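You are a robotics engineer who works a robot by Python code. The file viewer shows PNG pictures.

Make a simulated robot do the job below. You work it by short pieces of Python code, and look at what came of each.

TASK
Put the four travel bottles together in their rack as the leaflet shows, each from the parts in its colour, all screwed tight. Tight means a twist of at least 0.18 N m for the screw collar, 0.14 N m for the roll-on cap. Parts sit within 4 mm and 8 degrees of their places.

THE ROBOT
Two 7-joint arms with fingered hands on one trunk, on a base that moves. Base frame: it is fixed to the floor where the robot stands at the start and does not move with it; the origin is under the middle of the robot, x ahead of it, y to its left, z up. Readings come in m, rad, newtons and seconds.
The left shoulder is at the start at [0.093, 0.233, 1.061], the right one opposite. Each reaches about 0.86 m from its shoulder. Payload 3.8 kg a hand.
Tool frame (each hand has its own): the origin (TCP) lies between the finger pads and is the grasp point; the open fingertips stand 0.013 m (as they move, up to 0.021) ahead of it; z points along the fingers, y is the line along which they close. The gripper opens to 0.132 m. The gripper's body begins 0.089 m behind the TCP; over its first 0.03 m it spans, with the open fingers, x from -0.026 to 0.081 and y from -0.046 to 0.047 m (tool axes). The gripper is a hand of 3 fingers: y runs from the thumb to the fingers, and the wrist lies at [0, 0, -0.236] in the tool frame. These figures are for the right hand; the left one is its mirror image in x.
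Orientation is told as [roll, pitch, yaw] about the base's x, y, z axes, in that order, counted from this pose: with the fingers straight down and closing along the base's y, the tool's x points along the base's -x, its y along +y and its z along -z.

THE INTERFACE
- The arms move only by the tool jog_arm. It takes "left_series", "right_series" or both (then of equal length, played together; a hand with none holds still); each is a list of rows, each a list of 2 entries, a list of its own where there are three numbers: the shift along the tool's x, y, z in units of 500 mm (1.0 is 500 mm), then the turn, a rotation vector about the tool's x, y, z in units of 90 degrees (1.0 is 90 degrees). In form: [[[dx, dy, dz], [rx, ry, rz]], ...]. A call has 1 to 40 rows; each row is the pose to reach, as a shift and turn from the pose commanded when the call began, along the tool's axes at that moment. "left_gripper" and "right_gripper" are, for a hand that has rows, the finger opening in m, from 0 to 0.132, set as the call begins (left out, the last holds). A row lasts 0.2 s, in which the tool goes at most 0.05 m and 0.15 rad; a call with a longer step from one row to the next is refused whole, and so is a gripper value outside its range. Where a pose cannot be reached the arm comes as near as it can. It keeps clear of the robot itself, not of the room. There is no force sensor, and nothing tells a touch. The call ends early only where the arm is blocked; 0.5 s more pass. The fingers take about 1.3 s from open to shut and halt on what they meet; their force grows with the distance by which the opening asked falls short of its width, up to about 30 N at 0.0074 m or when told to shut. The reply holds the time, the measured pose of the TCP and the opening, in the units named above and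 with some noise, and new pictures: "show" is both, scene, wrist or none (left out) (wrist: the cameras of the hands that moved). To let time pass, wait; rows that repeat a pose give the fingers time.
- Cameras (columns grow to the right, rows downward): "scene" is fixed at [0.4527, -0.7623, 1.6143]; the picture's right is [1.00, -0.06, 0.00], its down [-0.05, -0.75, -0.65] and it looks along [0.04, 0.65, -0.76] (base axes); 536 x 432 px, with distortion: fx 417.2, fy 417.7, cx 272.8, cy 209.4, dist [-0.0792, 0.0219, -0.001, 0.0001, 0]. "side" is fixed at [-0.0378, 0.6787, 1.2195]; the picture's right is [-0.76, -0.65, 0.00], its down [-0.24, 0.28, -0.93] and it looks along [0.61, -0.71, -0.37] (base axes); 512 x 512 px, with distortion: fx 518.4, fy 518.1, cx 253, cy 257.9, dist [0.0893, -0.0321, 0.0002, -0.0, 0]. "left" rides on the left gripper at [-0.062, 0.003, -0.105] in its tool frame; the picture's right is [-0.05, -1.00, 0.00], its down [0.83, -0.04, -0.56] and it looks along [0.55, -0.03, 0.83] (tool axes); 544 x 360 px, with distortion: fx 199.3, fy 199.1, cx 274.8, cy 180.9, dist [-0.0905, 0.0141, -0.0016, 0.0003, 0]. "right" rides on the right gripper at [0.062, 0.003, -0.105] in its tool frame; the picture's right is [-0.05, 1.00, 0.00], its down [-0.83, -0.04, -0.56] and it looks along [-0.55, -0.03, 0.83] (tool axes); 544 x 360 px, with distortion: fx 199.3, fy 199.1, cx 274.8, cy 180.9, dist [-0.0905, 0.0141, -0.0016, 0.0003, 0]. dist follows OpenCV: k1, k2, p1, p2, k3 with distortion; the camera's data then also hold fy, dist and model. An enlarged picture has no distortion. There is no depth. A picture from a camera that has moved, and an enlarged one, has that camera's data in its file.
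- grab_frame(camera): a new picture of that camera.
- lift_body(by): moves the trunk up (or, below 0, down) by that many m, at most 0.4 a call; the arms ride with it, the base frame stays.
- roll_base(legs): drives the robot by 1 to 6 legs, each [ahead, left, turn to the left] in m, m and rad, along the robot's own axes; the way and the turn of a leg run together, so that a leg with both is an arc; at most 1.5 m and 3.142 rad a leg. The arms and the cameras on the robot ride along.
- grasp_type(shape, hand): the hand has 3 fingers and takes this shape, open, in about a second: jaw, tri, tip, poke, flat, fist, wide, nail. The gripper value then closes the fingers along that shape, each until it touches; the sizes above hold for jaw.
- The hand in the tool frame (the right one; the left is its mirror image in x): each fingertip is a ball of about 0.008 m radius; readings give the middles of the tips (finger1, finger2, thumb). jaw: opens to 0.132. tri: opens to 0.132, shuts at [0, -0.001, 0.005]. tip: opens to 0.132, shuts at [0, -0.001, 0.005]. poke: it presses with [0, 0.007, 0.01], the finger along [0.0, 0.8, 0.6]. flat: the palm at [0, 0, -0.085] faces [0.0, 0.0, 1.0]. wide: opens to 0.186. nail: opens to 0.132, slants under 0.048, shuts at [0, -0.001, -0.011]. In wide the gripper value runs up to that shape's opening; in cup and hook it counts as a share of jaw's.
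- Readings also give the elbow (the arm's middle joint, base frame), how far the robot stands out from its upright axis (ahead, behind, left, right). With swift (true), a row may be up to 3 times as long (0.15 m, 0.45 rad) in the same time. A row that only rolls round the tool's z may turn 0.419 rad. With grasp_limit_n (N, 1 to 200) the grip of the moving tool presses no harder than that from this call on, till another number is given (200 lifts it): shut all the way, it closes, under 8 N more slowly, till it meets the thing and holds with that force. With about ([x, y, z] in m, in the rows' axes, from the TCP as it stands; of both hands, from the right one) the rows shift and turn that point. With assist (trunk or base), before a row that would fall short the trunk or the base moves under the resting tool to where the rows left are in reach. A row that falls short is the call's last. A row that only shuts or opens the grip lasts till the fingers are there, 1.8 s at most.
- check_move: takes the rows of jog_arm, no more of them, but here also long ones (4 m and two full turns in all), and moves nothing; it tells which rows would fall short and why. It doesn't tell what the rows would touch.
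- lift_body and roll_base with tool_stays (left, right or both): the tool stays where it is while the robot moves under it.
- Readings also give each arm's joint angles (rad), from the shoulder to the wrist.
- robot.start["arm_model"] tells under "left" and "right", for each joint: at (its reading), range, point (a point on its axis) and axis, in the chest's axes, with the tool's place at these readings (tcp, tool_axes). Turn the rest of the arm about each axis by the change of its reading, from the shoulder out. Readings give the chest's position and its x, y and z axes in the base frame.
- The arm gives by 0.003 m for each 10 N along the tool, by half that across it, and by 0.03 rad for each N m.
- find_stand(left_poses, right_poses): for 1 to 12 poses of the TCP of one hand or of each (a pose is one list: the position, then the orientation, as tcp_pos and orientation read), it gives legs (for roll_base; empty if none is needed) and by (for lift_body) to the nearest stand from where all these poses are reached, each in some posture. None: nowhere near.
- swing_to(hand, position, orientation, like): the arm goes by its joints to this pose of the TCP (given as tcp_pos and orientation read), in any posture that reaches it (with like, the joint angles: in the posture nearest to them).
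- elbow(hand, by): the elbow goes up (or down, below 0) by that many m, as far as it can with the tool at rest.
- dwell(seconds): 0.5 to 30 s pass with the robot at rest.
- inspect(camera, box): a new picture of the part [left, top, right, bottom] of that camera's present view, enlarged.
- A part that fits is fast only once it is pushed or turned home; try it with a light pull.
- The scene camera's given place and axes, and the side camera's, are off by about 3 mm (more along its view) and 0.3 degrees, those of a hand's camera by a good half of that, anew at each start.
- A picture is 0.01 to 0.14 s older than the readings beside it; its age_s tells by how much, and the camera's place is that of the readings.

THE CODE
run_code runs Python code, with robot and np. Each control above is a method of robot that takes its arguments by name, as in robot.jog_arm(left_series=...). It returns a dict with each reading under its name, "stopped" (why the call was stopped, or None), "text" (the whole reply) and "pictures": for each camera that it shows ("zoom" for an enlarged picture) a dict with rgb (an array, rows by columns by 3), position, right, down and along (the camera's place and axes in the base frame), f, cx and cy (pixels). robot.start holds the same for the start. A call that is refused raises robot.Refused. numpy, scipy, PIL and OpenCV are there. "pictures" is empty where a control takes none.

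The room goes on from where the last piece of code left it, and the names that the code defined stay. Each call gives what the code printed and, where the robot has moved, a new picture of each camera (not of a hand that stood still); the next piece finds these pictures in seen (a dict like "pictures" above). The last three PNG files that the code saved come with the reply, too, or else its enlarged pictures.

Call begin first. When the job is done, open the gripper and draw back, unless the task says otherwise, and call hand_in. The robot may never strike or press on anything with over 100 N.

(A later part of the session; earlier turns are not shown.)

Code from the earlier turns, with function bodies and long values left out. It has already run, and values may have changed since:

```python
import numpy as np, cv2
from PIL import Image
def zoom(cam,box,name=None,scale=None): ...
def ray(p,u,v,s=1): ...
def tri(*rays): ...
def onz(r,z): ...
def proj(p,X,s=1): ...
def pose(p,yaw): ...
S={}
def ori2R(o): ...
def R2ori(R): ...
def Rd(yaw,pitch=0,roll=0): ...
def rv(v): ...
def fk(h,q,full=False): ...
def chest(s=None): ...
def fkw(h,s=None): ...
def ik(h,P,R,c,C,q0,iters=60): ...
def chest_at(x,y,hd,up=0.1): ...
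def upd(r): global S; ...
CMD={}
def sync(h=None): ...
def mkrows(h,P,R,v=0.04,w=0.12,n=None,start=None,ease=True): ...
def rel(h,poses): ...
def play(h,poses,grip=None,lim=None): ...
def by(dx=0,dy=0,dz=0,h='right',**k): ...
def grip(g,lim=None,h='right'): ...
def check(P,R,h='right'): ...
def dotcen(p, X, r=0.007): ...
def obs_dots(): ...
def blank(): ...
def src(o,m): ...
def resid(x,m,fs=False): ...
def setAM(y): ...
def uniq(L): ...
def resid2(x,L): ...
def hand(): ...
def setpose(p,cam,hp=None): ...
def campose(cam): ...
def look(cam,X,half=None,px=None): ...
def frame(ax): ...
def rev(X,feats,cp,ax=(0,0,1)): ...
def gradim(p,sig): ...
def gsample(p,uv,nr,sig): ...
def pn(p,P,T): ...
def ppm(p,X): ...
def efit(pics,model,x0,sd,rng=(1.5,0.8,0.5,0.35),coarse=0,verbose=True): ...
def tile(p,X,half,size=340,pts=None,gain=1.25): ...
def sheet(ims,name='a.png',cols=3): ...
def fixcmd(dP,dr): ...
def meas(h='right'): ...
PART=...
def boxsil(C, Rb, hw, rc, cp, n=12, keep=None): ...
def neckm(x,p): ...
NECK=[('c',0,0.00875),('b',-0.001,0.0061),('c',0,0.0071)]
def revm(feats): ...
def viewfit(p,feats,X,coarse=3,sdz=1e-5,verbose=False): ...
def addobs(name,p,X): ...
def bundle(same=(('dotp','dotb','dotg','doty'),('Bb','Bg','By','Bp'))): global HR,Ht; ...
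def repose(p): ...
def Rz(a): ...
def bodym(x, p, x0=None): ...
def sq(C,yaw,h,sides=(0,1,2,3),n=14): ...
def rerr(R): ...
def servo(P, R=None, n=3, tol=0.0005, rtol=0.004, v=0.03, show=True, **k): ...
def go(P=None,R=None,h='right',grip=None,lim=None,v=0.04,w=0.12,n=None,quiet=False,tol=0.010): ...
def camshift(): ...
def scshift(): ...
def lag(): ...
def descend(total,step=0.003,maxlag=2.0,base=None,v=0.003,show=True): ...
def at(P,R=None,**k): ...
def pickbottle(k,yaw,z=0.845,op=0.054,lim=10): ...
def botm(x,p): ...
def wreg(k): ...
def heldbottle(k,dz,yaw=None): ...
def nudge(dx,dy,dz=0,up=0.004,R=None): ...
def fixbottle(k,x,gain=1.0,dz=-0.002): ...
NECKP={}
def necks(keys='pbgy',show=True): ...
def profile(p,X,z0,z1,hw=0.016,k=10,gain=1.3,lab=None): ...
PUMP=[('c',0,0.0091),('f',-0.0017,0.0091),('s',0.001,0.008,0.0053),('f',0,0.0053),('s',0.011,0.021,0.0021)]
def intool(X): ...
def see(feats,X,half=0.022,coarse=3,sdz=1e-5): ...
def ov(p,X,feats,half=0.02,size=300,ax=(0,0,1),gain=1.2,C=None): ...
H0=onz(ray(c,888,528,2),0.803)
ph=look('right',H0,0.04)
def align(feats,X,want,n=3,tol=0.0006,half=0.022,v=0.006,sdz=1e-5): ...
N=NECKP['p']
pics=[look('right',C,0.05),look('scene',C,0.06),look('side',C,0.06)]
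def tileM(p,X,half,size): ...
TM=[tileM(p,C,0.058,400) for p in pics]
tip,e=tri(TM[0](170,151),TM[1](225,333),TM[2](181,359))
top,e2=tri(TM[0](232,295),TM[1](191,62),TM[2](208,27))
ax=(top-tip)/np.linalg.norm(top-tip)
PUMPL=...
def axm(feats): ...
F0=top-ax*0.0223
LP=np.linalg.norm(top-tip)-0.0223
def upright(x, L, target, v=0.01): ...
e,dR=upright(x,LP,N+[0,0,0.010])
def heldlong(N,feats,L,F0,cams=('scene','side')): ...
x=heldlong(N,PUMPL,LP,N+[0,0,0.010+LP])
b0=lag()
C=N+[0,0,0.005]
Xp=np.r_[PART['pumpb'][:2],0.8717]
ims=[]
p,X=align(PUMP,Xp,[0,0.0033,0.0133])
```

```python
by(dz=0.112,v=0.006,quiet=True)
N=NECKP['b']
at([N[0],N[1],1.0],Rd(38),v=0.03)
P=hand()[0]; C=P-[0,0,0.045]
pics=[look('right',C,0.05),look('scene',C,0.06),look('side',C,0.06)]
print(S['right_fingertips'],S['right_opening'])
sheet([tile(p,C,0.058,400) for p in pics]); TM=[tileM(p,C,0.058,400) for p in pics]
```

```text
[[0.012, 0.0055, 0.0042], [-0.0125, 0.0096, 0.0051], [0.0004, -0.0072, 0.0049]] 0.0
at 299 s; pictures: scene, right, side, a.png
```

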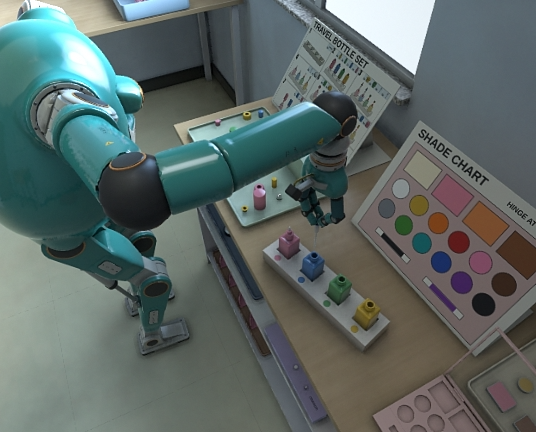

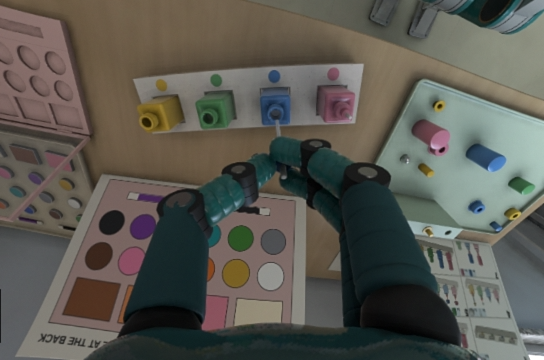

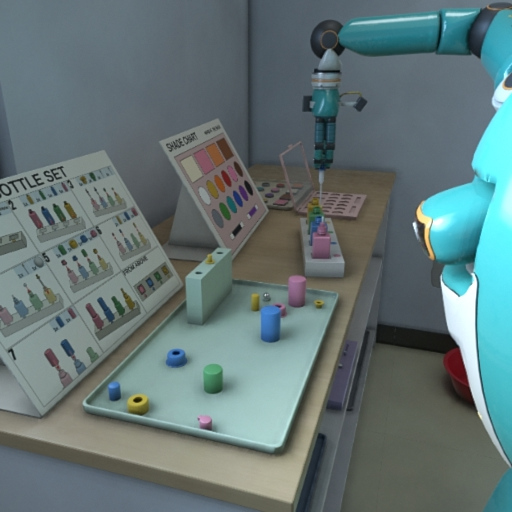

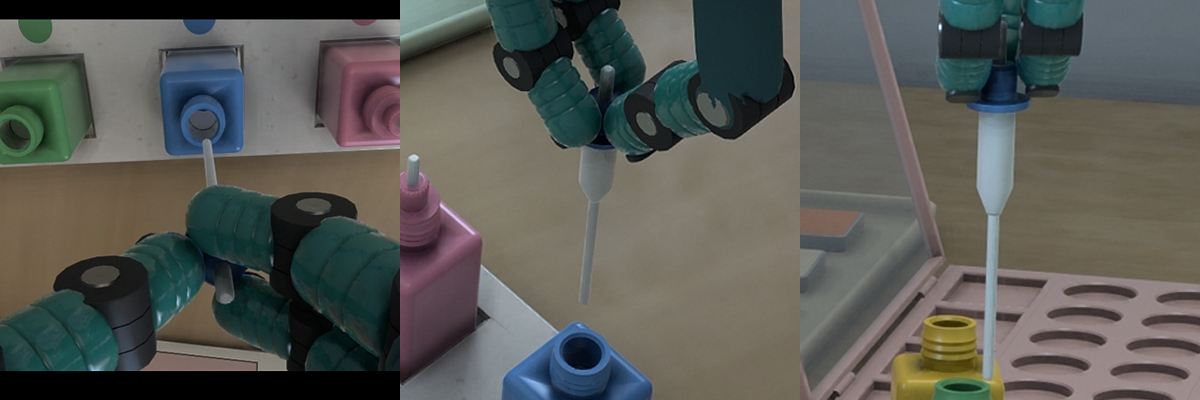

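```python
tip,e=tri(TM[0](207,142),TM[1](183,302),TM[2](188,378)); top,e2=tri(TM[0](225,297),TM[1](208,68),TM[2](203,22))
ax=(top-tip)/np.linalg.norm(top-tip); print(tip,e,top,e2,np.linalg.norm(top-tip),np.degrees(np.arccos(ax[2])))
x=efit(pics[1:],axm(PUMPL),np.r_[tip+ax*LP,ax[:2]/ax[2]],[.001,.001,.001,.02,.02])
e,dR=upright(x,LP,N+[0,0,0.010]); print(e)
go(CMD['right'][0]+e,dR@CMD['right'][1],v=0.012,w=0.05,quiet=True)
x=heldlong(N,PUMPL,LP,N+[0,0,0.010+LP])
if np.linalg.norm((x[:3]-N)[:2])<0.0025 and np.linalg.norm(x[3:5])<0.03:
    by(*(N-x[:3])[:2],quiet=True); by(dz=-0.055,v=0.006,quiet=True)
    descend(x[2]-N[2]-0.0017-0.055,0.005,2.5,base=np.array([0,0,0.3]),v=0.003)
    C=N+[0,0,0.005]; sheet([tile(look(c_,C),C,0.025,300) for c_ in ['scene','side']],'b.png')
```

```text
[ 0.5719 -0.2655  0.9022] [0.0011, 0.0004, 0.0007] [ 0.5711 -0.2618  1.0076] [0.0012, 0.0007, 0.0005] 0.10551085838725494 2.025265428684322
fit [ 571.88 -261.24  985.96   -4.29   39.39] inl [0.74, 0.89]
[ 0.0021 -0.0055 -0.0159]
fit [ 573.72 -265.83  970.7     0.55   -1.39] inl [0.75, 0.82]
tip-neck [-0.2  0.4 10.4] ref-neck [-0.2  0.3 93.6] [[0.012, 0.0055, 0.0042], [-0.0125, 0.0096, 0.0051], [0.0004, -0.0072, 0.0049]]
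5.0:[-0.6 -0.2 -1.7] 10.0:[-0.6 -0.7 -1.7] 15.0:[ 0.1 -1.1 -0.5] 20.0:[-0.2 -0.5 -1.8] 25.0:[-0.7 -0.  -1.2] 30.0:[-0.1  0.5 -0.5] 35.0:[ 0.3  0.  -0.3] 36.9:[0.6 0.5 0.2]
at 308 s; pictures: scene, right, side, a.png, b.png
```

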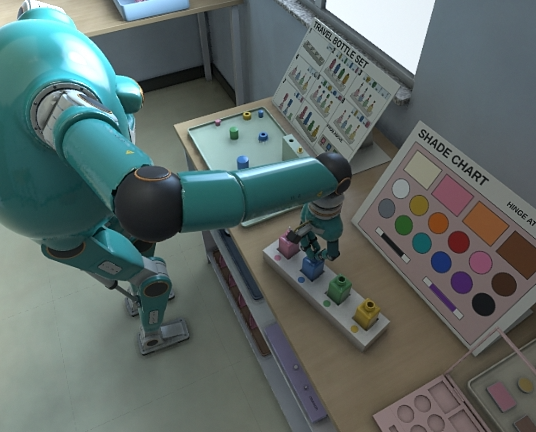

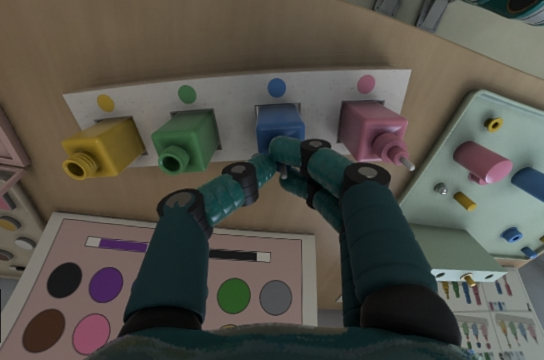

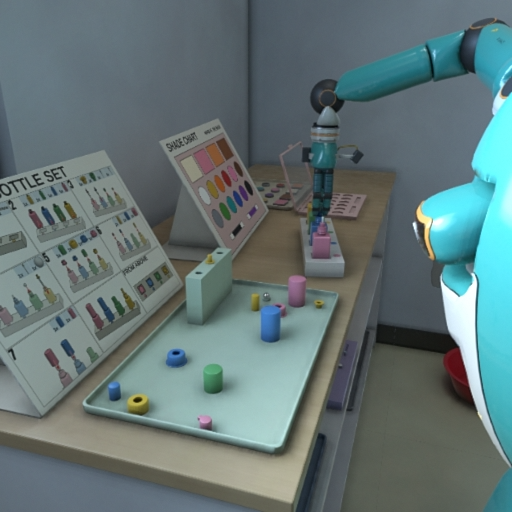

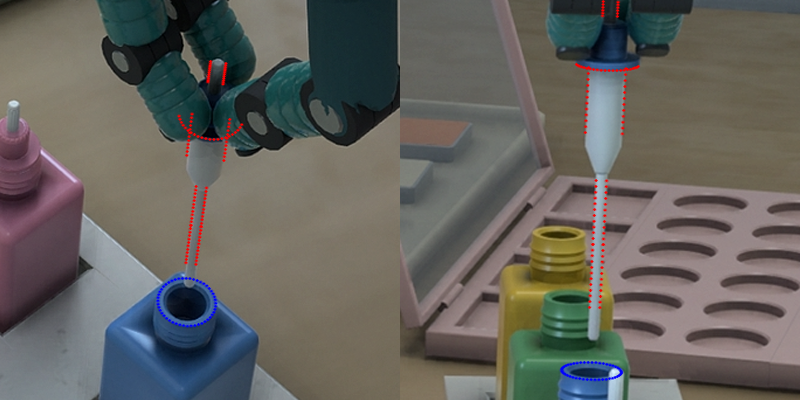

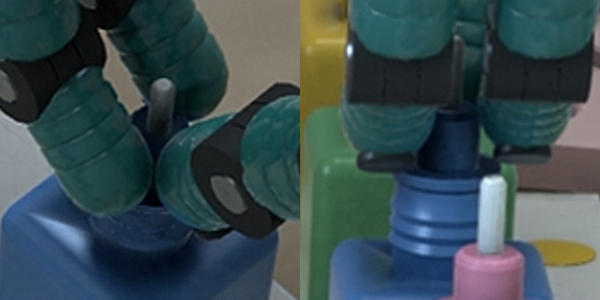

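```python
grip(0.024); by(dz=0.03,v=0.006,quiet=True); by(dz=0.05,quiet=True)
at([0.62,-0.08,0.96],Rd(-40)); 
print(check([0.638,0.021,0.81],Rd(-157)))
at([0.635,0.015,0.93],Rd(-157),grip=0.034); print(S['right_joint angles'])
ph3=look('right',H0,0.035); pc=look('scene',H0)
def hm(x,p): return rev(x[:3],[('c',0,x[3]),('c',0,x[4])],p['position'])
xs=[]
for p in [ph,ph3,pc]:
    x=efit([p],hm,np.r_[H0,0.0085,0.0066],[.004,.004,1e-5,.0005,.0005],coarse=3); xs.append(x)
H1,e=tri(*[(p['position'],(x[:3]-p['position'])/np.linalg.norm(x[:3]-p['position'])) for p,x in zip([ph,ph3,pc],xs)]); print(H1,e)
sheet([tile(p,H0,0.025,300,hm(x,p)[0],1.6) for p,x in zip([ph,ph3,pc],xs)])
Image.fromarray(profile(pc,onz((pc['position'],xs[2][:3]-pc['position']),H1[2]),0.775,0.815,gain=1.8)).save('b.png')
nb=np.array([0.9206,0.3905,0]); print('blk4',PART['blk4'],'dist to face',(H1-PART['blk4'])@nb,'along',(H1-PART['blk4'])@np.array([nb[1],-nb[0],0]),np.degrees(np.arctan2(*(PART['blk3']-PART['blk2'])[[1,0]])))
```

```text
open 0.0252 [[0.0118, 0.0208, 0.0051], [-0.0119, 0.0196, 0.0049], [0.0002, -0.0206, 0.0037]]
every row is in reach
right fingertips at the last pose, as now bent (base frame): [[0.658, 0.007, 0.805], [0.636, -0.003, 0.805], [0.631, 0.04, 0.806]]
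[1.576, 1.098, -1.134, 1.414, 1.576, -1.597, 2.225]
fit [640.81  21.84 803.     8.93   6.83] inl [0.66]
fit [638.9   21.2  803.     8.55   6.45] inl [0.91]
fit [637.84  20.17 803.     8.64   6.96] inl [1.0]
[0.6391 0.0215 0.8014] [0.0015, 0.0007, 0.001]
blk4 [0.6234 0.0107 0.8702] dist to face 0.018719068545785453 along -0.0038005978528511965 -67.02977813770687
at 320 s; pictures: scene, right, side, a.png, b.png
```

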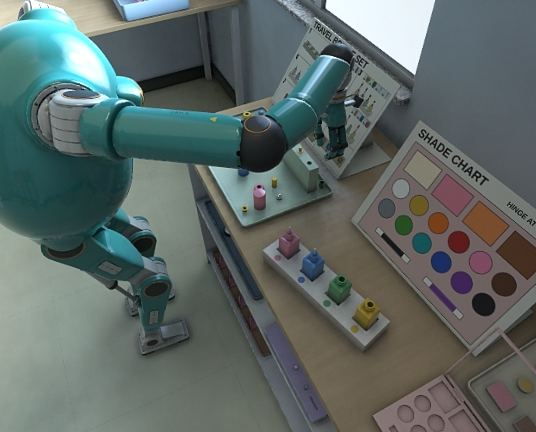

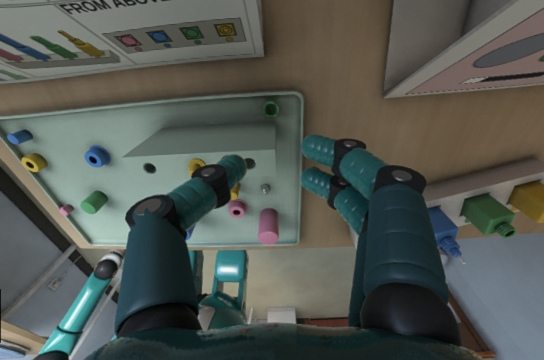

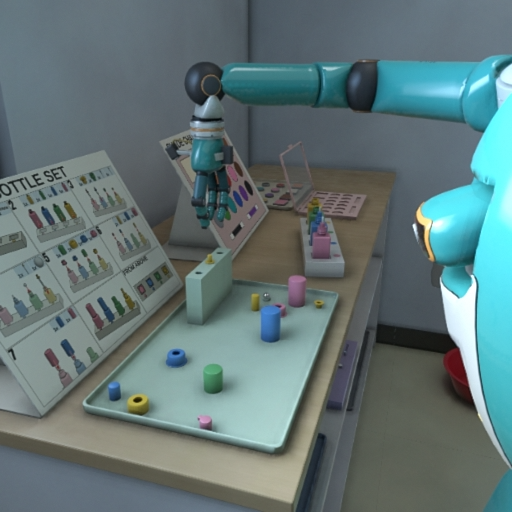

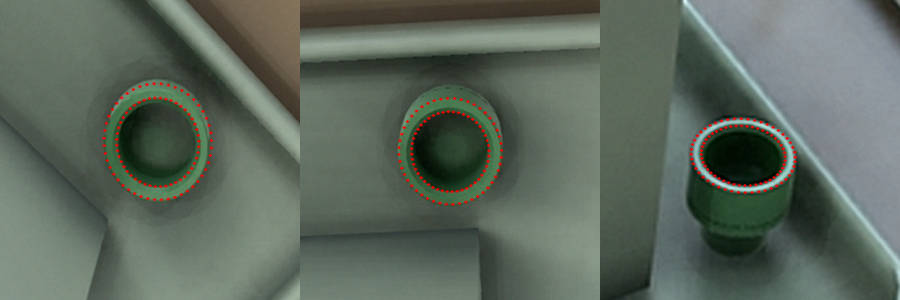

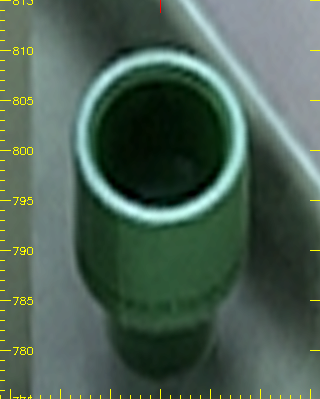

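```python
r1=tileM(ph3,H0,0.025,300)(150,37); r2=tileM(pc,H0,0.025,300)(200,110)
for z in [0.786,0.788,0.790,0.792,0.794]: print(z,((onz(r1,z)-H1)@nb*1000).round(1),((onz(r2,z)-H1)@nb*1000).round(1))
HOUS=[('c',0,0.0086),('c',0,0.0066),('s',-0.002,-0.009,0.0086)]
X=np.r_[0.6389,0.0212,0.802]
grip(0.028)
p,X=see(HOUS,X); e=hand()[1]@(intool(X)-[0,0.003,0]); by(e[0],e[1],0,quiet=True)
by(dz=-0.07,v=0.012,quiet=True); p,X=see(HOUS,X); print(hand()[0])
C=hand()[0]
sheet([tile(look('right',C,0.05),C,0.05,400,gain=1.5),tile(look('scene',C,0.06),C,0.06,400,gain=1.5)])
```

```text
0.786 14.5 22.7
0.788 14.9 21.5
0.79 15.2 20.3
0.792 15.5 19.0
0.794 15.9 17.8
open 0.0265 [[0.0114, 0.0216, 0.0055], [-0.012, 0.0218, 0.0059], [-0.0003, -0.0234, 0.0043]]
fit [638.66  20.94 802.  ] inl [0.79]
  in tool [  4.6  -3.5 127.6]
fit [638.99  20.74 802.  ] inl [0.87]
  in tool [-0.7  2.  57.9]
[0.6389 0.0228 0.8599]
at 324 s; pictures: scene, right, side, a.png
```

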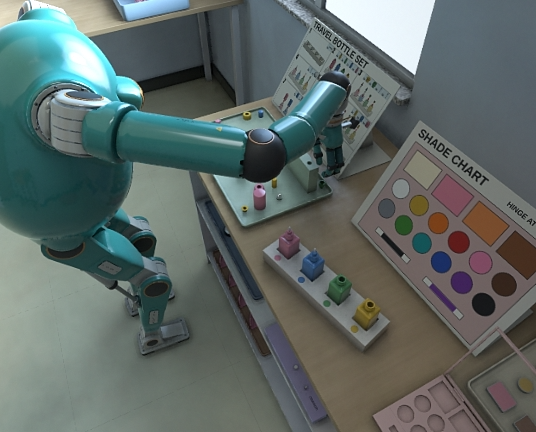

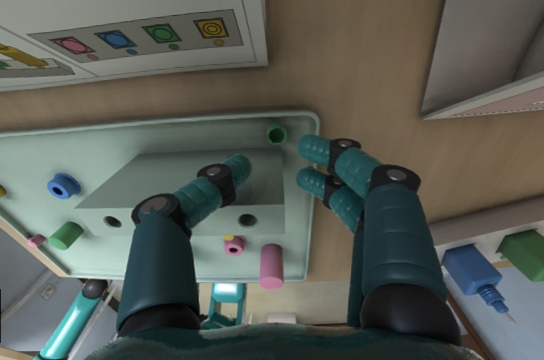

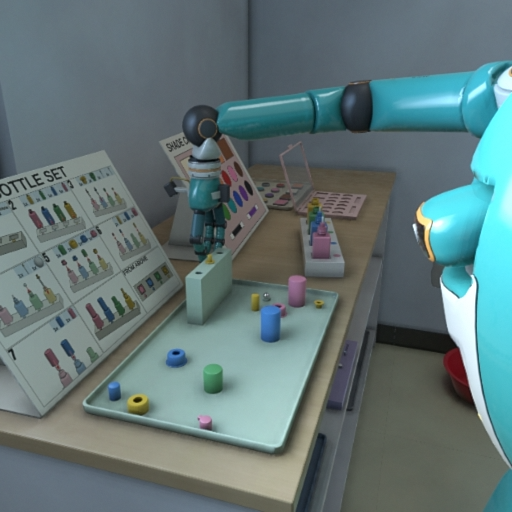

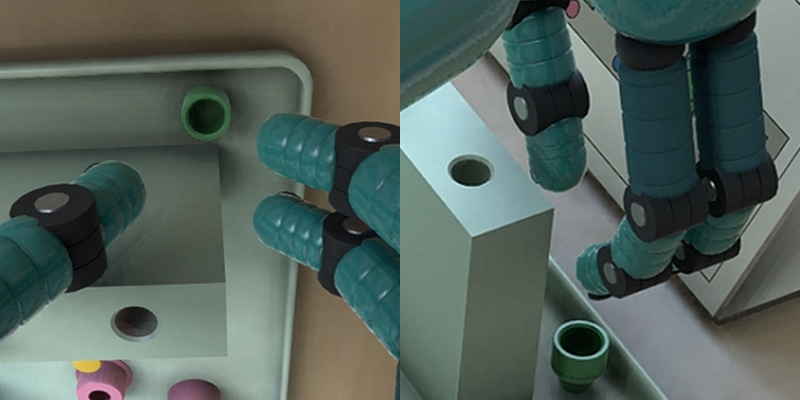

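```python
go(R=Rd(-157)@rv([np.radians(-3),0,0]),quiet=True)
def alignw(feats,X,xy,zt,n=3,tol=0.0006,half=0.022,v=0.006,coarse=3):
    # put the part at tool-horizontal offset xy from the TCP, with the TCP at height zt
    for i in range(n+1):
        p,X=see(feats,X,half,coarse); P,R=hand(); ex=R[:,0].copy();ex[2]=0;ex/=np.linalg.norm(ex); ey=np.cross([0,0,-1.],ex)
        e=X-ex*xy[0]-ey*xy[1]-P; e[2]=zt-(P[2]+S['right_tcp_pos'][2])/2; print('   e',(e*1000).round(1))
        if (np.linalg.norm(e[:2])<tol and abs(e[2])<0.001) or i==n: break
        if e[2]<-0.004: by(e[0],e[1],0,quiet=True); by(dz=e[2],v=v,quiet=True)
        else: nudge(*e,up=0.003)
    return p,X
p,X=alignw(HOUS,X,[0.0,0.0025],0.813,n=2)
C=hand()[0]-[0,0,0.01]; print(S['right_fingertips'],lag())
pw=look('right',C,0.035); pc2=look('scene',C)
sheet([ov(pw,X,HOUS,0.035,450,gain=1.7,C=C),ov(pc2,X,HOUS,0.04,450,gain=1.7,C=C)])
```

```text
fit [638.29  20.5  802.  ] inl [0.75]
  in tool [ 0.3 -1.  57. ]
   e [  0.    0.8 -47.1]
fit [639.68  20.69 802.  ] inl [0.64]
  in tool [ 0.7  2.1 10.3]
   e [0.7 0.1 0. ]
fit [639.08  21.25 802.  ] inl [0.67]
  in tool [-0.2  1.7 10.2]
   e [-0.3  0.2  0.2]
[[0.0114, 0.0216, 0.0055], [-0.012, 0.0218, 0.0059], [-0.0003, -0.0234, 0.0043]] [ 1.1209 -0.5557 -1.2029]
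at 328 s; pictures: scene, right, side, a.png
```

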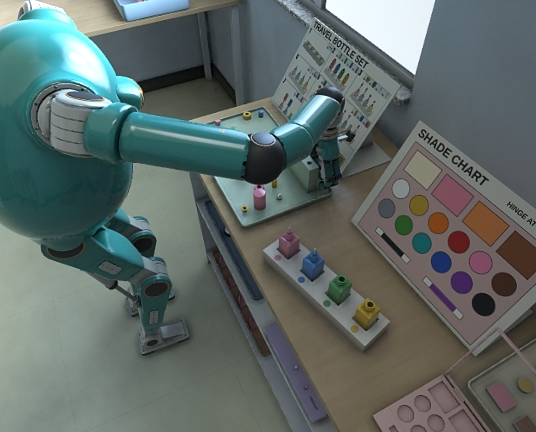

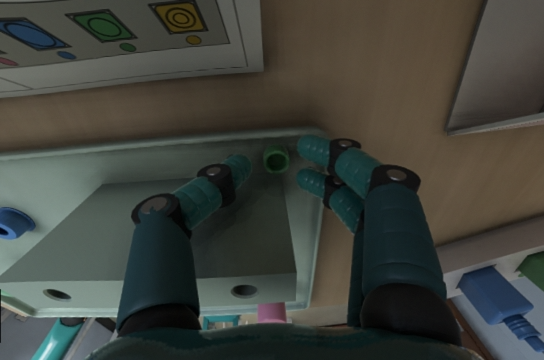

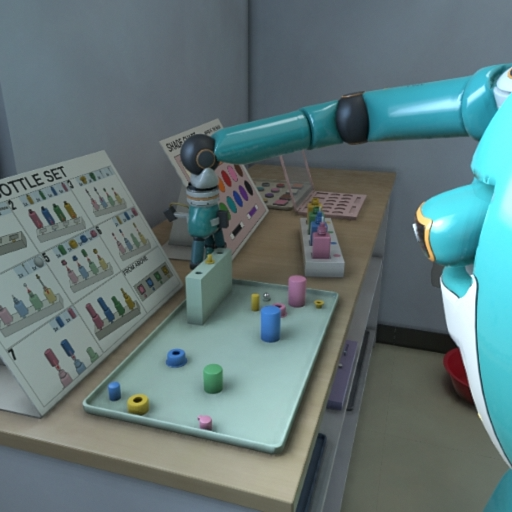

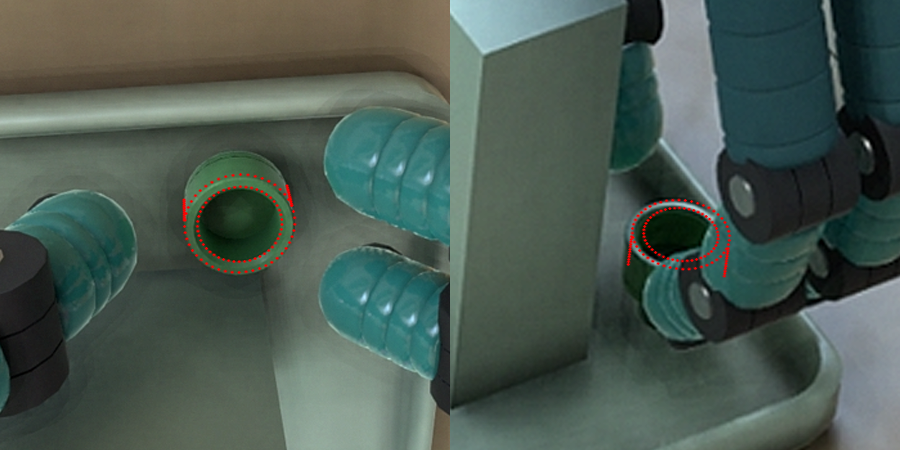

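```python
T1=tileM(pw,C,0.035,450)
for z in [0.782,0.790,0.792,0.794]: print(z,[((onz(T1(240,v),z)-X)@nb*1000).round(1) for v in (82,126)])
for i in range(5):
    by(dz=-0.0015,quiet=True); p=look('right',X,0.022); x=efit([p],revm(HOUS),X,[.003,.003,.003],coarse=1.2,verbose=False)
    print(CMD['right'][0][2].round(4),lag().round(1),(intool(x)*1000).round(1),S['right_fingertips'])
pw=look('right',C,0.035); pc2=look('scene',C)
sheet([ov(pw,X,HOUS,0.03,400,gain=1.7,C=C),tile(pc2,C,0.04,400,gain=1.7)])
```

```text
0.782 [np.float64(15.8), np.float64(8.2)]
0.79 [np.float64(18.6), np.float64(11.4)]
0.792 [np.float64(19.3), np.float64(12.2)]
0.794 [np.float64(20.0), np.float64(13.0)]
0.8125 [ 1.  -1.7 -1. ] [-0.5  1.5  9.2] [[0.0114, 0.0216, 0.0055], [-0.012, 0.0218, 0.0059], [-0.0003, -0.0234, 0.0043]]
0.811 [ 0.9 -0.8 -0.6] [-1.3  1.8  9. ] [[0.0114, 0.0216, 0.0055], [-0.012, 0.0218, 0.0059], [-0.0003, -0.0234, 0.0043]]
0.8095 [ 1.5 -0.9 -0.4] [-0.5  2.   5.7] [[0.0114, 0.0216, 0.0055], [-0.012, 0.0218, 0.0059], [-0.0003, -0.0234, 0.0043]]
0.808 [ 1.9 -1.3 -0.1] [-0.9  1.7  3.9] [[0.0114, 0.0216, 0.0055], [-0.012, 0.0218, 0.0059], [-0.0003, -0.0234, 0.0043]]
0.8065 [ 1.2 -0.7  0.4] [-1.5  2.2  3.4] [[0.0118, 0.0236, 0.0062], [-0.012, 0.0218, 0.0059], [-0.0003, -0.0234, 0.0043]]
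at 331 s; pictures: scene, right, side, a.png
```

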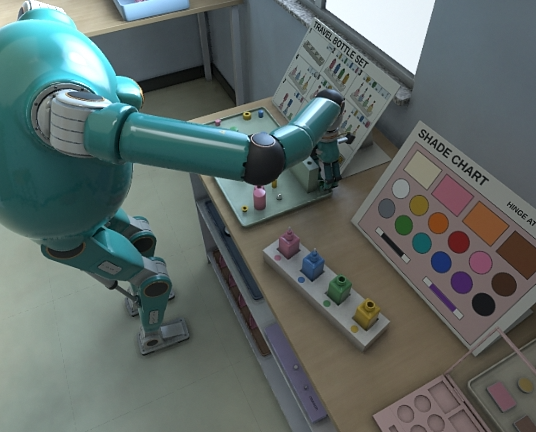

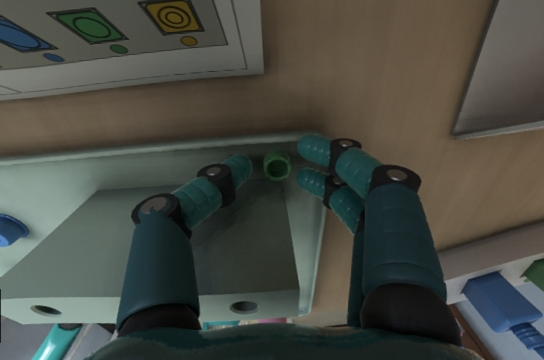

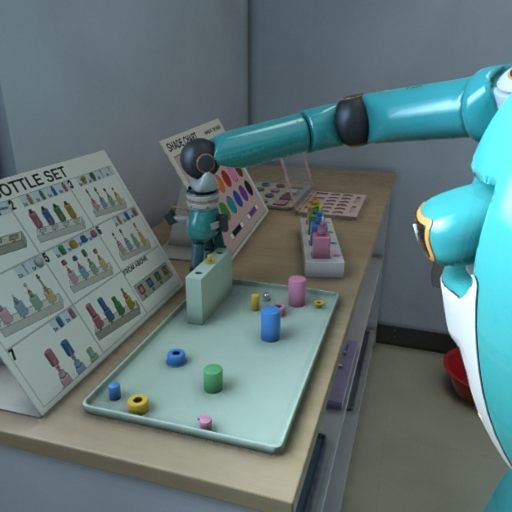

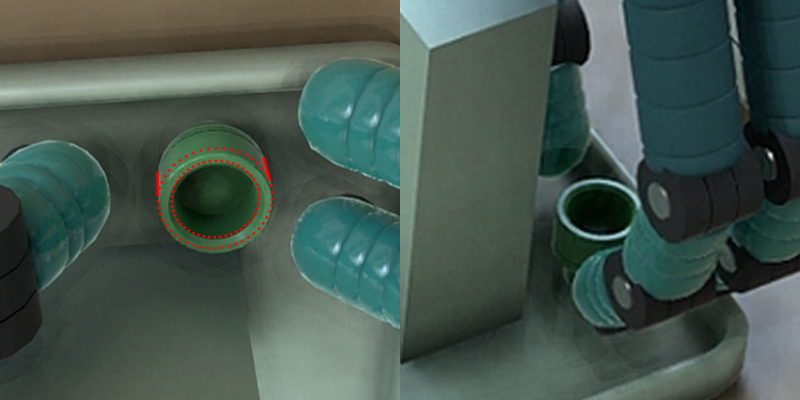

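```python
nudge(-0.0012*nb[0],-0.0012*nb[1],0.0008,up=0.002)
p=look('right',X,0.022); x=efit([p],revm(HOUS),X,[.003,.003,.003],coarse=1.2,verbose=False); print((intool(x)*1000).round(1),S['right_fingertips'])
grip(0.0,5)
pw=look('right',C,0.035); pc2=look('scene',C)
sheet([tile(pw,C,0.03,400,gain=1.7),tile(pc2,C,0.04,400,gain=1.7)])
```

```text
[0.7 2.3 3.4] [[0.0125, 0.0217, 0.0051], [-0.012, 0.0218, 0.0059], [-0.0003, -0.0234, 0.0043]]
open 0.0067 [[0.012, 0.013, 0.0046], [-0.0119, 0.011, 0.0051], [-0.0002, -0.0114, 0.004]]
at 333 s; pictures: scene, right, side, a.png
```

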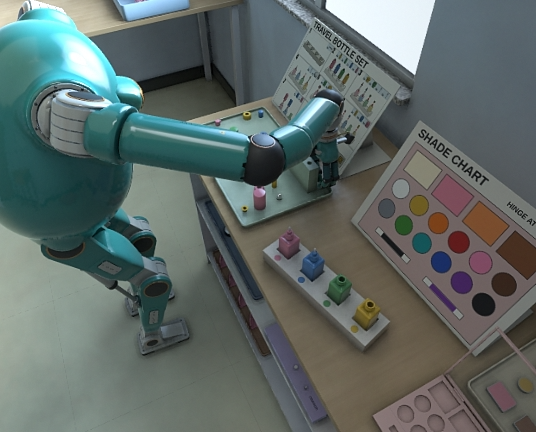

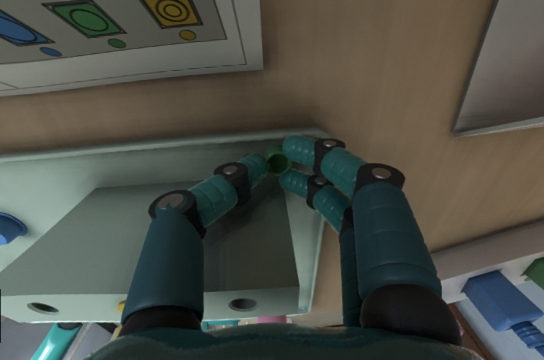

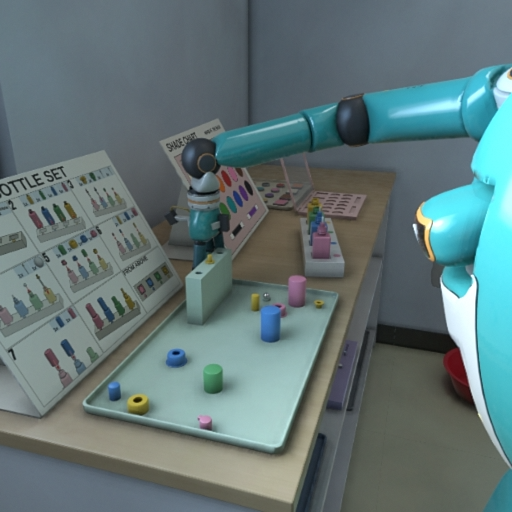

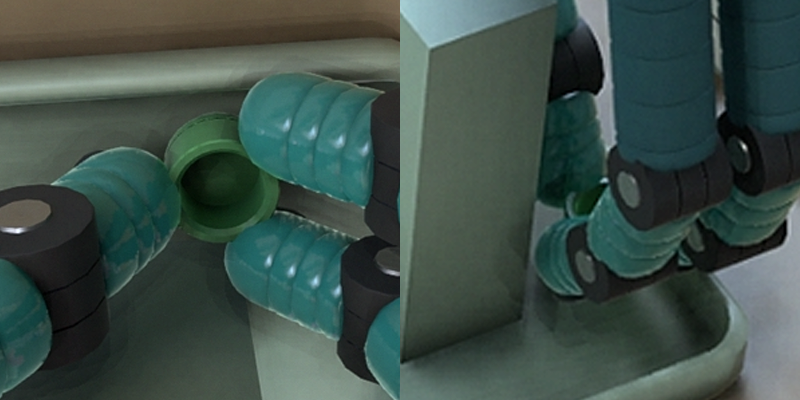

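```python
by(dz=0.014,v=0.004,quiet=True); print(S['right_opening'],S['right_fingertips'])
by(0.003,-0.004,0.01,v=0.005,quiet=True); by(dz=0.11,v=0.015,quiet=True)
print(S['right_opening'],S['right_fingertips'])
N=NECKP['g']
go([0.62,-0.1,0.95],Rd(-70)@rv([np.radians(-3),0,0]),v=0.025,quiet=True)
at([N[0],N[1],0.95],Rd(-52)@rv([np.radians(-3),0,0]),v=0.025); at([N[0],N[1],0.915],v=0.01)
C=hand()[0]-[0,0,0.018]
pics=[look(c_,C,0.025) for c_ in ['right','scene','side']]
print(S['right_opening'],S['right_fingertips'])
sheet([tile(p,C,0.025,400,gain=1.7) for p in pics]); TM=[tileM(p,C,0.025,400) for p in pics]
```

```text
0.006 [[0.012, 0.013, 0.0046], [-0.0119, 0.011, 0.0051], [-0.0002, -0.0114, 0.004]]
0.006 [[0.0131, 0.0143, 0.0051], [-0.0122, 0.0105, 0.0056], [-0.0002, -0.0114, 0.004]]
0.0056 [[0.0131, 0.0143, 0.0051], [-0.0122, 0.0105, 0.0056], [-0.0002, -0.0114, 0.004]]
at 346 s; pictures: scene, right, side, a.png
```

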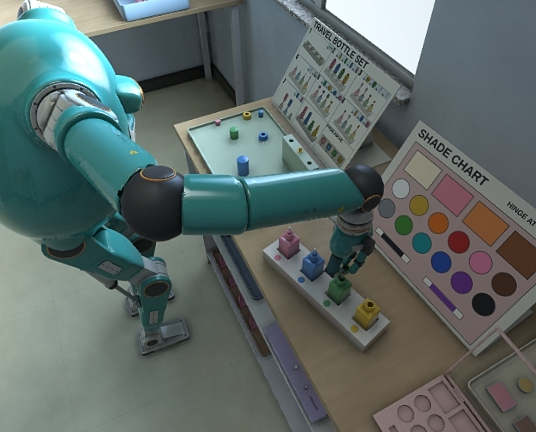

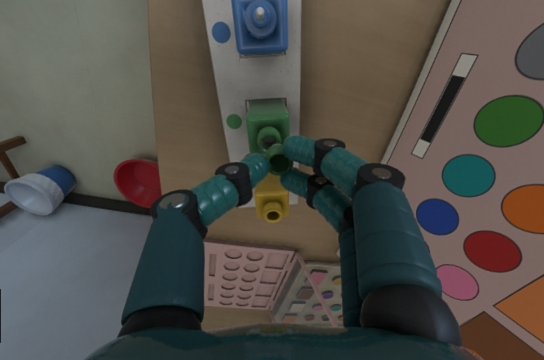

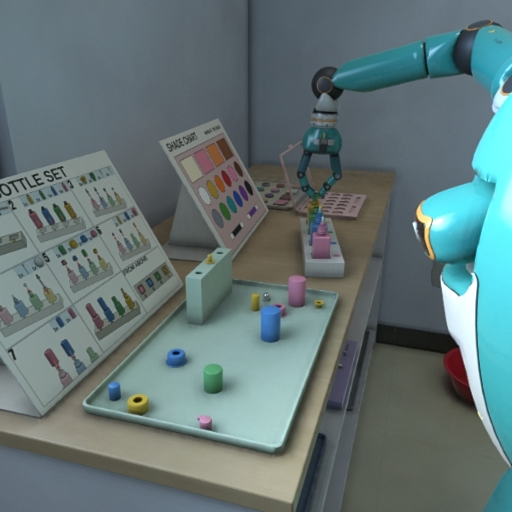

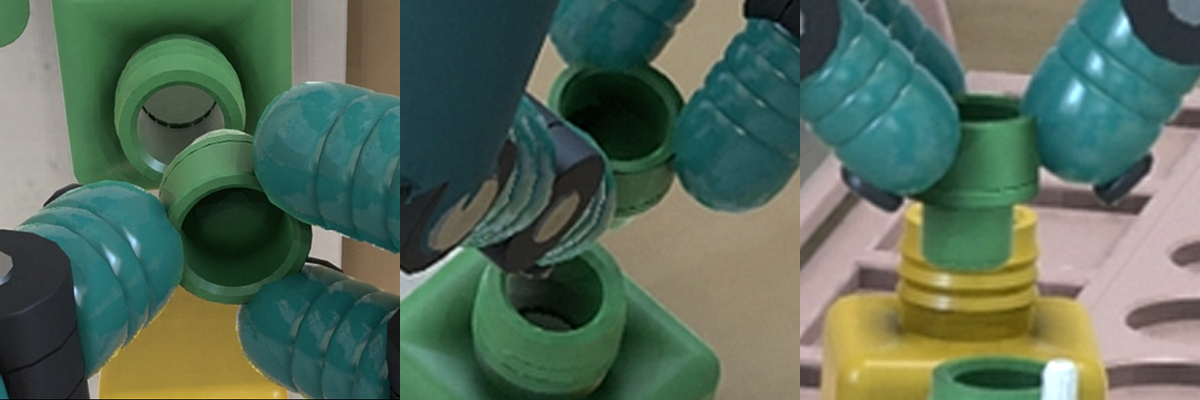

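```python
HOUSF=[('c',0,0.0086),('c',0,0.0066),('s',-0.002,-0.009,0.0086),('f',-0.0103,0.0084),('s',-0.012,-0.0175,0.0056),('f',-0.0185,0.0054)]
def axw(feats): return lambda x,p: rev(x[:3]+(x[5:8] if p['cam']=='right' else 0),feats,p['position'],(x[3],x[4],1))
def held(feats,X0,L,N,t0=(0,0),cams=('right','scene','side'),half=0.025,coarse=3,nf=None,size=340,gain=1.6,sdt=0.06,name='a.png',pics=None):
    C=(np.array(X0)+N)/2 if np.linalg.norm(X0-N)<0.035 else X0-[0,0,L/2]
    pics=pics or [look(c_,C,half) for c_ in cams]; m=axw(feats)
    x=efit(pics,m,np.r_[X0,t0,0,0,0],[.002,.002,.002,sdt,sdt,.0007,.0007,.0007],coarse=coarse,rng=(2,1.5,1.0,0.6,0.4))
    ax=np.r_[x[3:5],1];ax/=np.linalg.norm(ax)
    print('  bottom-target',((x[:3]-ax*L-N)*1000).round(1),'top-target',((x[:3]-N)*1000).round(1),'tilt',np.degrees(x[3:5]).round(1),'intool',(intool(x[:3])*1000).round(1))
    sheet([tile(p,C,half,size,[(m(x,p)[0],(255,0,0)),(rev(N,nf or NECK[:1],p['position'])[0],(0,0,255))],gain) for p in pics],name); return x
X0,e=tri(TM[1](217,117),TM[2](172,108)); print(X0,e,intool(X0))
x=held(HOUSF,X0,0.0185,N,pics=pics,size=400)
```

```text
[ 0.6265 -0.3247  0.9113] [0.0003, 0.0003] [0.0026 0.0036 0.0059]
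fit [ 626.34 -322.97  911.4    13.61   45.76   -0.8    -0.47    5.26] inl [0.44, 0.54, 0.6]
  bottom-target [ 3.5  4.  15.7] top-target [ 3.7  4.9 34.2] tilt [0.8 2.6] intool [4.  4.5 5.8]
at 346 s; pictures: a.png
```

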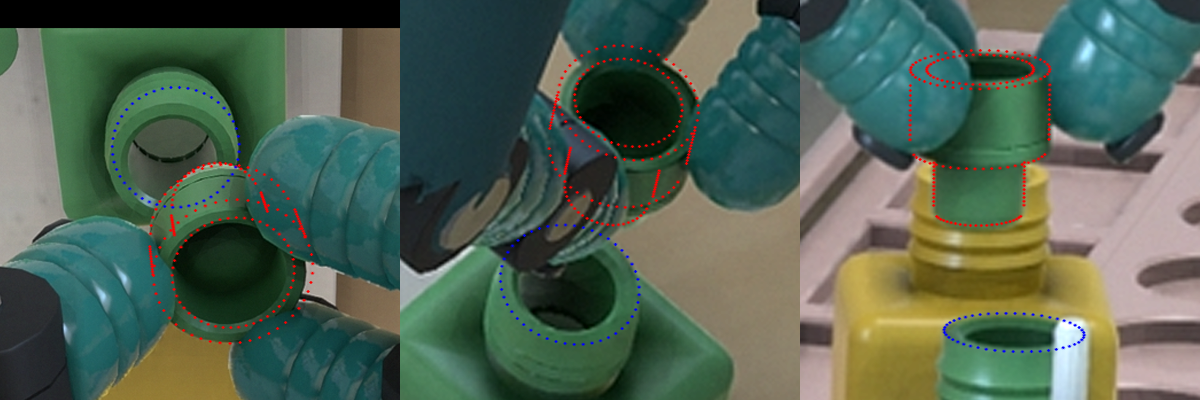

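```python
HOUSF=[('c',0,0.0081),('c',0,0.0064),('s',-0.002,-0.009,0.0086),('f',-0.0103,0.0084),('s',-0.012,-0.0175,0.0055),('f',-0.0185,0.0053)]
def place(x,L,target,dyaw=0,tiltgain=1.0,small=False):
    ax=np.r_[x[3:5]*tiltgain,1];ax/=np.linalg.norm(ax); k=np.cross(ax,[0,0,1]); dR=Rz(np.radians(dyaw))@rv(k/max(1e-9,np.linalg.norm(k))*np.arccos(ax[2]))
    ax=np.r_[x[3:5],1];ax/=np.linalg.norm(ax)
    P=hand()[0]; pt=x[:3]-ax*L; e=np.array(target)-(P+dR@(pt-P))
    if dyaw==0: nudge(*e,R=dR@CMD['right'][1],up=0.003)
    else:
        go(CMD['right'][0]+[e[0],e[1],max(0,e[2]+0.004)],dR@CMD['right'][1],w=0.1,quiet=True); by(dz=e[2]-max(0,e[2]+0.004),v=0.004,quiet=True)
x0=np.r_[0.6263,-0.3242,0.9113,0.01,0.03]
place(x0,0.0185,N+[0,0,0.005],dyaw=-33)
x=held(HOUSF,N+[0,0,0.0235],0.0185,N,size=400)
```

```text
fit [ 621.36 -328.73  900.34  -28.57  -34.85   -0.35   -0.26    1.31] inl [0.53, 0.55, 0.64]
  bottom-target [-0.7 -0.3  4.6] top-target [-1.2 -0.9 23.1] tilt [-1.6 -2. ] intool [2.2 3.4 5.7]
at 350 s; pictures: scene, right, side, a.png
```

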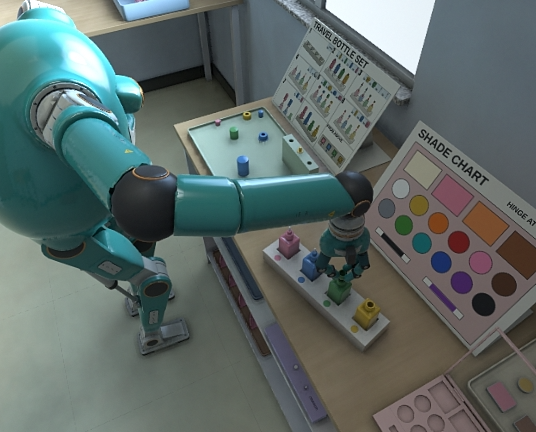

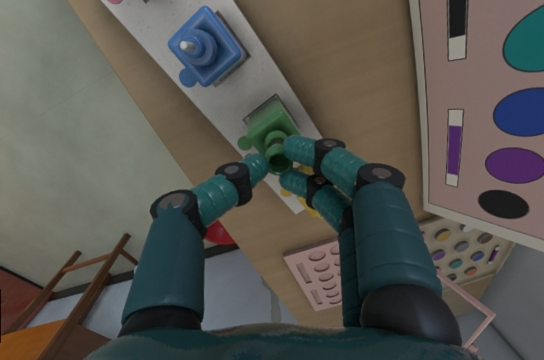

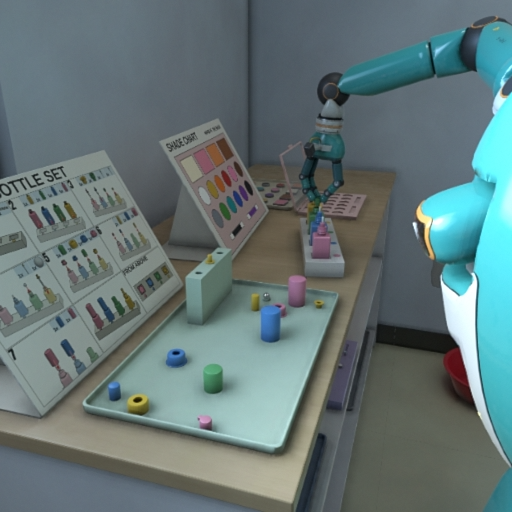

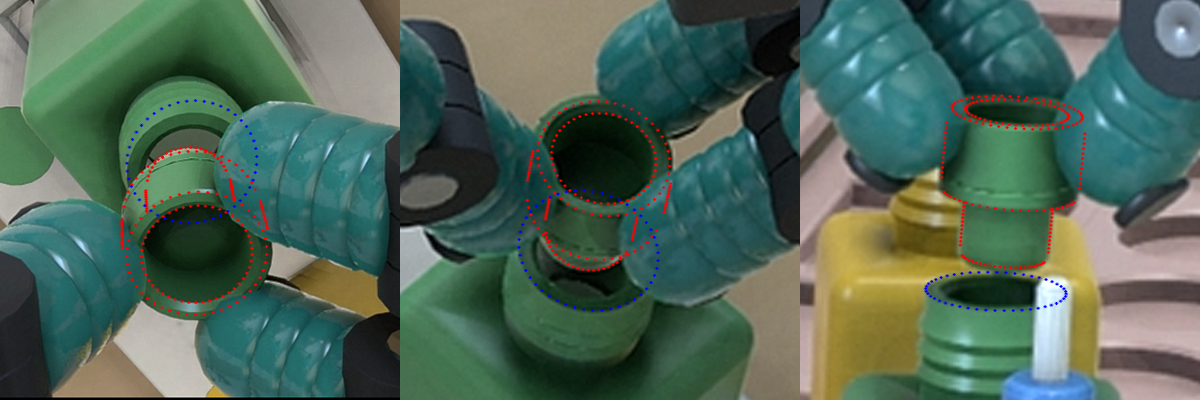

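```python
place(x,0.0185,N+[0,0,0.003],tiltgain=0.7)
x=held(HOUSF,N+[0,0,0.0215],0.0185,N,size=300)
ax=np.r_[x[3:5],1]; bot=x[:3]-ax*0.0185
if np.linalg.norm((bot-N)[:2])<0.0009:
    b0=lag(); print(b0)
    descend(0.013,0.002,2.5,base=np.r_[0,0,np.clip(b0[2],-0.5,1)],v=0.002)
    x=held(HOUSF,N+[0,0,0.0115],0.0185,N,size=340,name='b.png')
```

```text
fit [ 623.05 -328.17  898.54    3.07  -10.92   -0.29    0.02    1.  ] inl [0.53, 0.54, 0.56]
  bottom-target [ 0.4 -0.1  2.8] top-target [ 0.5 -0.3 21.3] tilt [ 0.2 -0.6] intool [1.8 3.4 5.6]
[ 0.9655 -0.7202  0.0025]
2.0:[ 1.1 -1.6  1.3] 4.0:[ 1.5 -2.1  0.5] 6.0:[ 1.9 -1.2  1.3] 8.0:[ 1.7 -1.9  1.8] 10.0:[ 1.3 -1.4  3. ] CONTACT
fit [ 622.94 -325.96  888.7    78.14   38.75   -0.73   -1.79   -3.75] inl [0.4, 0.55, 0.44]
  bottom-target [-1.1  1.2 -7. ] top-target [ 0.4  1.9 11.5] tilt [4.5 2.2] intool [5.1 3.9 8.4]
at 354 s; pictures: scene, right, side, a.png, b.png
```

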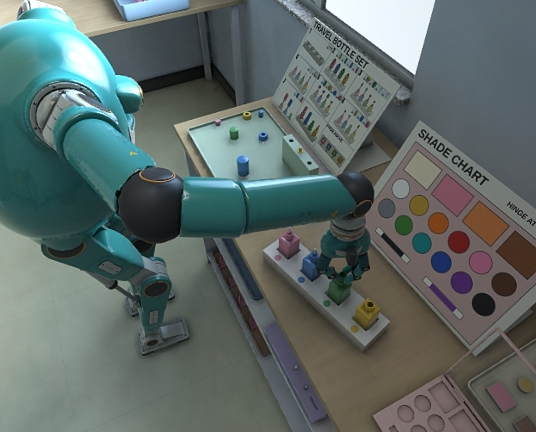

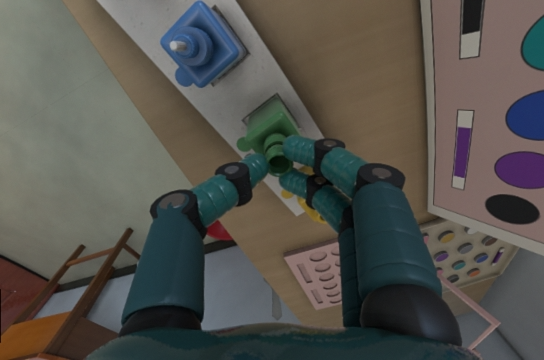

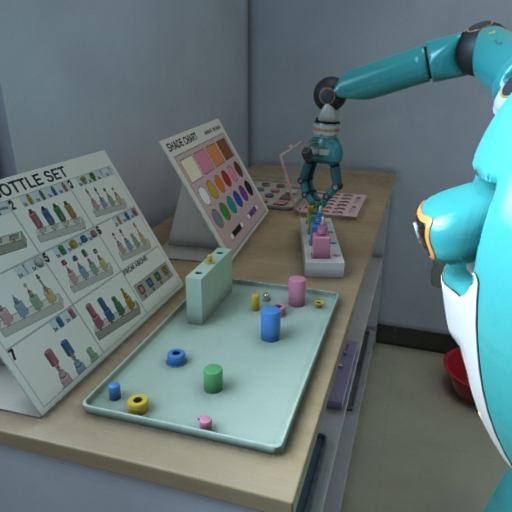

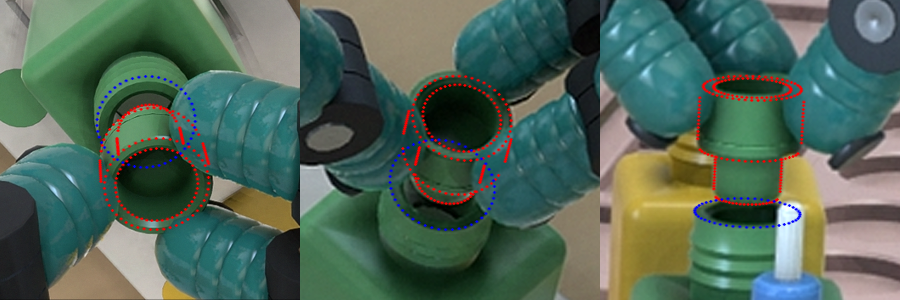

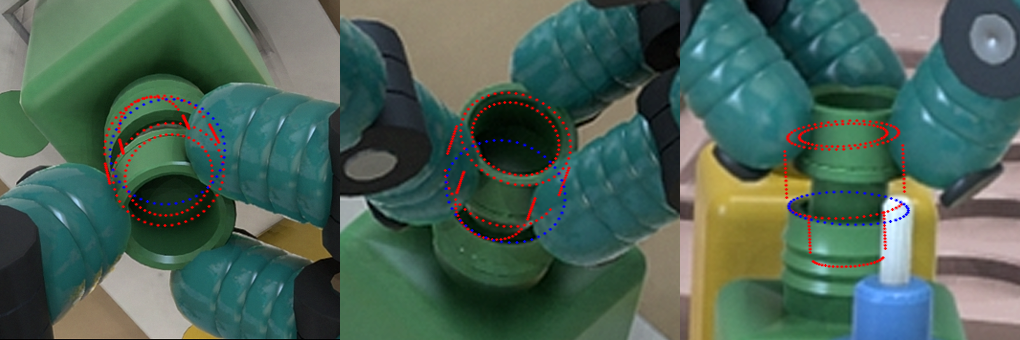

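```python
by(dz=0.002,quiet=True); grip(0.0,18)
def sideview(N,z0=0.868,z1=0.903,lab=None,k=8,hw=0.016,cam='side'): return profile(look(cam,np.r_[N[:2],(z0+z1)/2],(z1-z0)/2),N,z0,z1,hw,k,1.7,lab)
ims=[sideview(N,lab='0')]
for i in range(3):
    by(dz=-0.003,v=0.001,quiet=True); l=lag(); print(l,S['right_fingertips']); ims.append(sideview(N,lab='%.1f'%l[2]))
sheet(ims,cols=4)
```

```text
open 0.0067 [[0.0125, 0.0126, 0.0049], [-0.0117, 0.0086, 0.0052], [0.0, -0.0101, 0.0027]]
[ 1.4074 -1.4765  2.8933] [[0.0125, 0.0126, 0.0049], [-0.0117, 0.0086, 0.0052], [0.0, -0.0101, 0.0027]]
[ 0.4521 -0.1324  4.4693] [[0.0125, 0.0126, 0.0049], [-0.0121, 0.0078, 0.0051], [0.0, -0.0101, 0.0027]]
[ 0.615  -0.9352  5.9231] [[0.0125, 0.0126, 0.0049], [-0.0119, 0.0062, 0.0038], [0.0, -0.0101, 0.0027]]
at 360 s; pictures: scene, right, side, a.png
```

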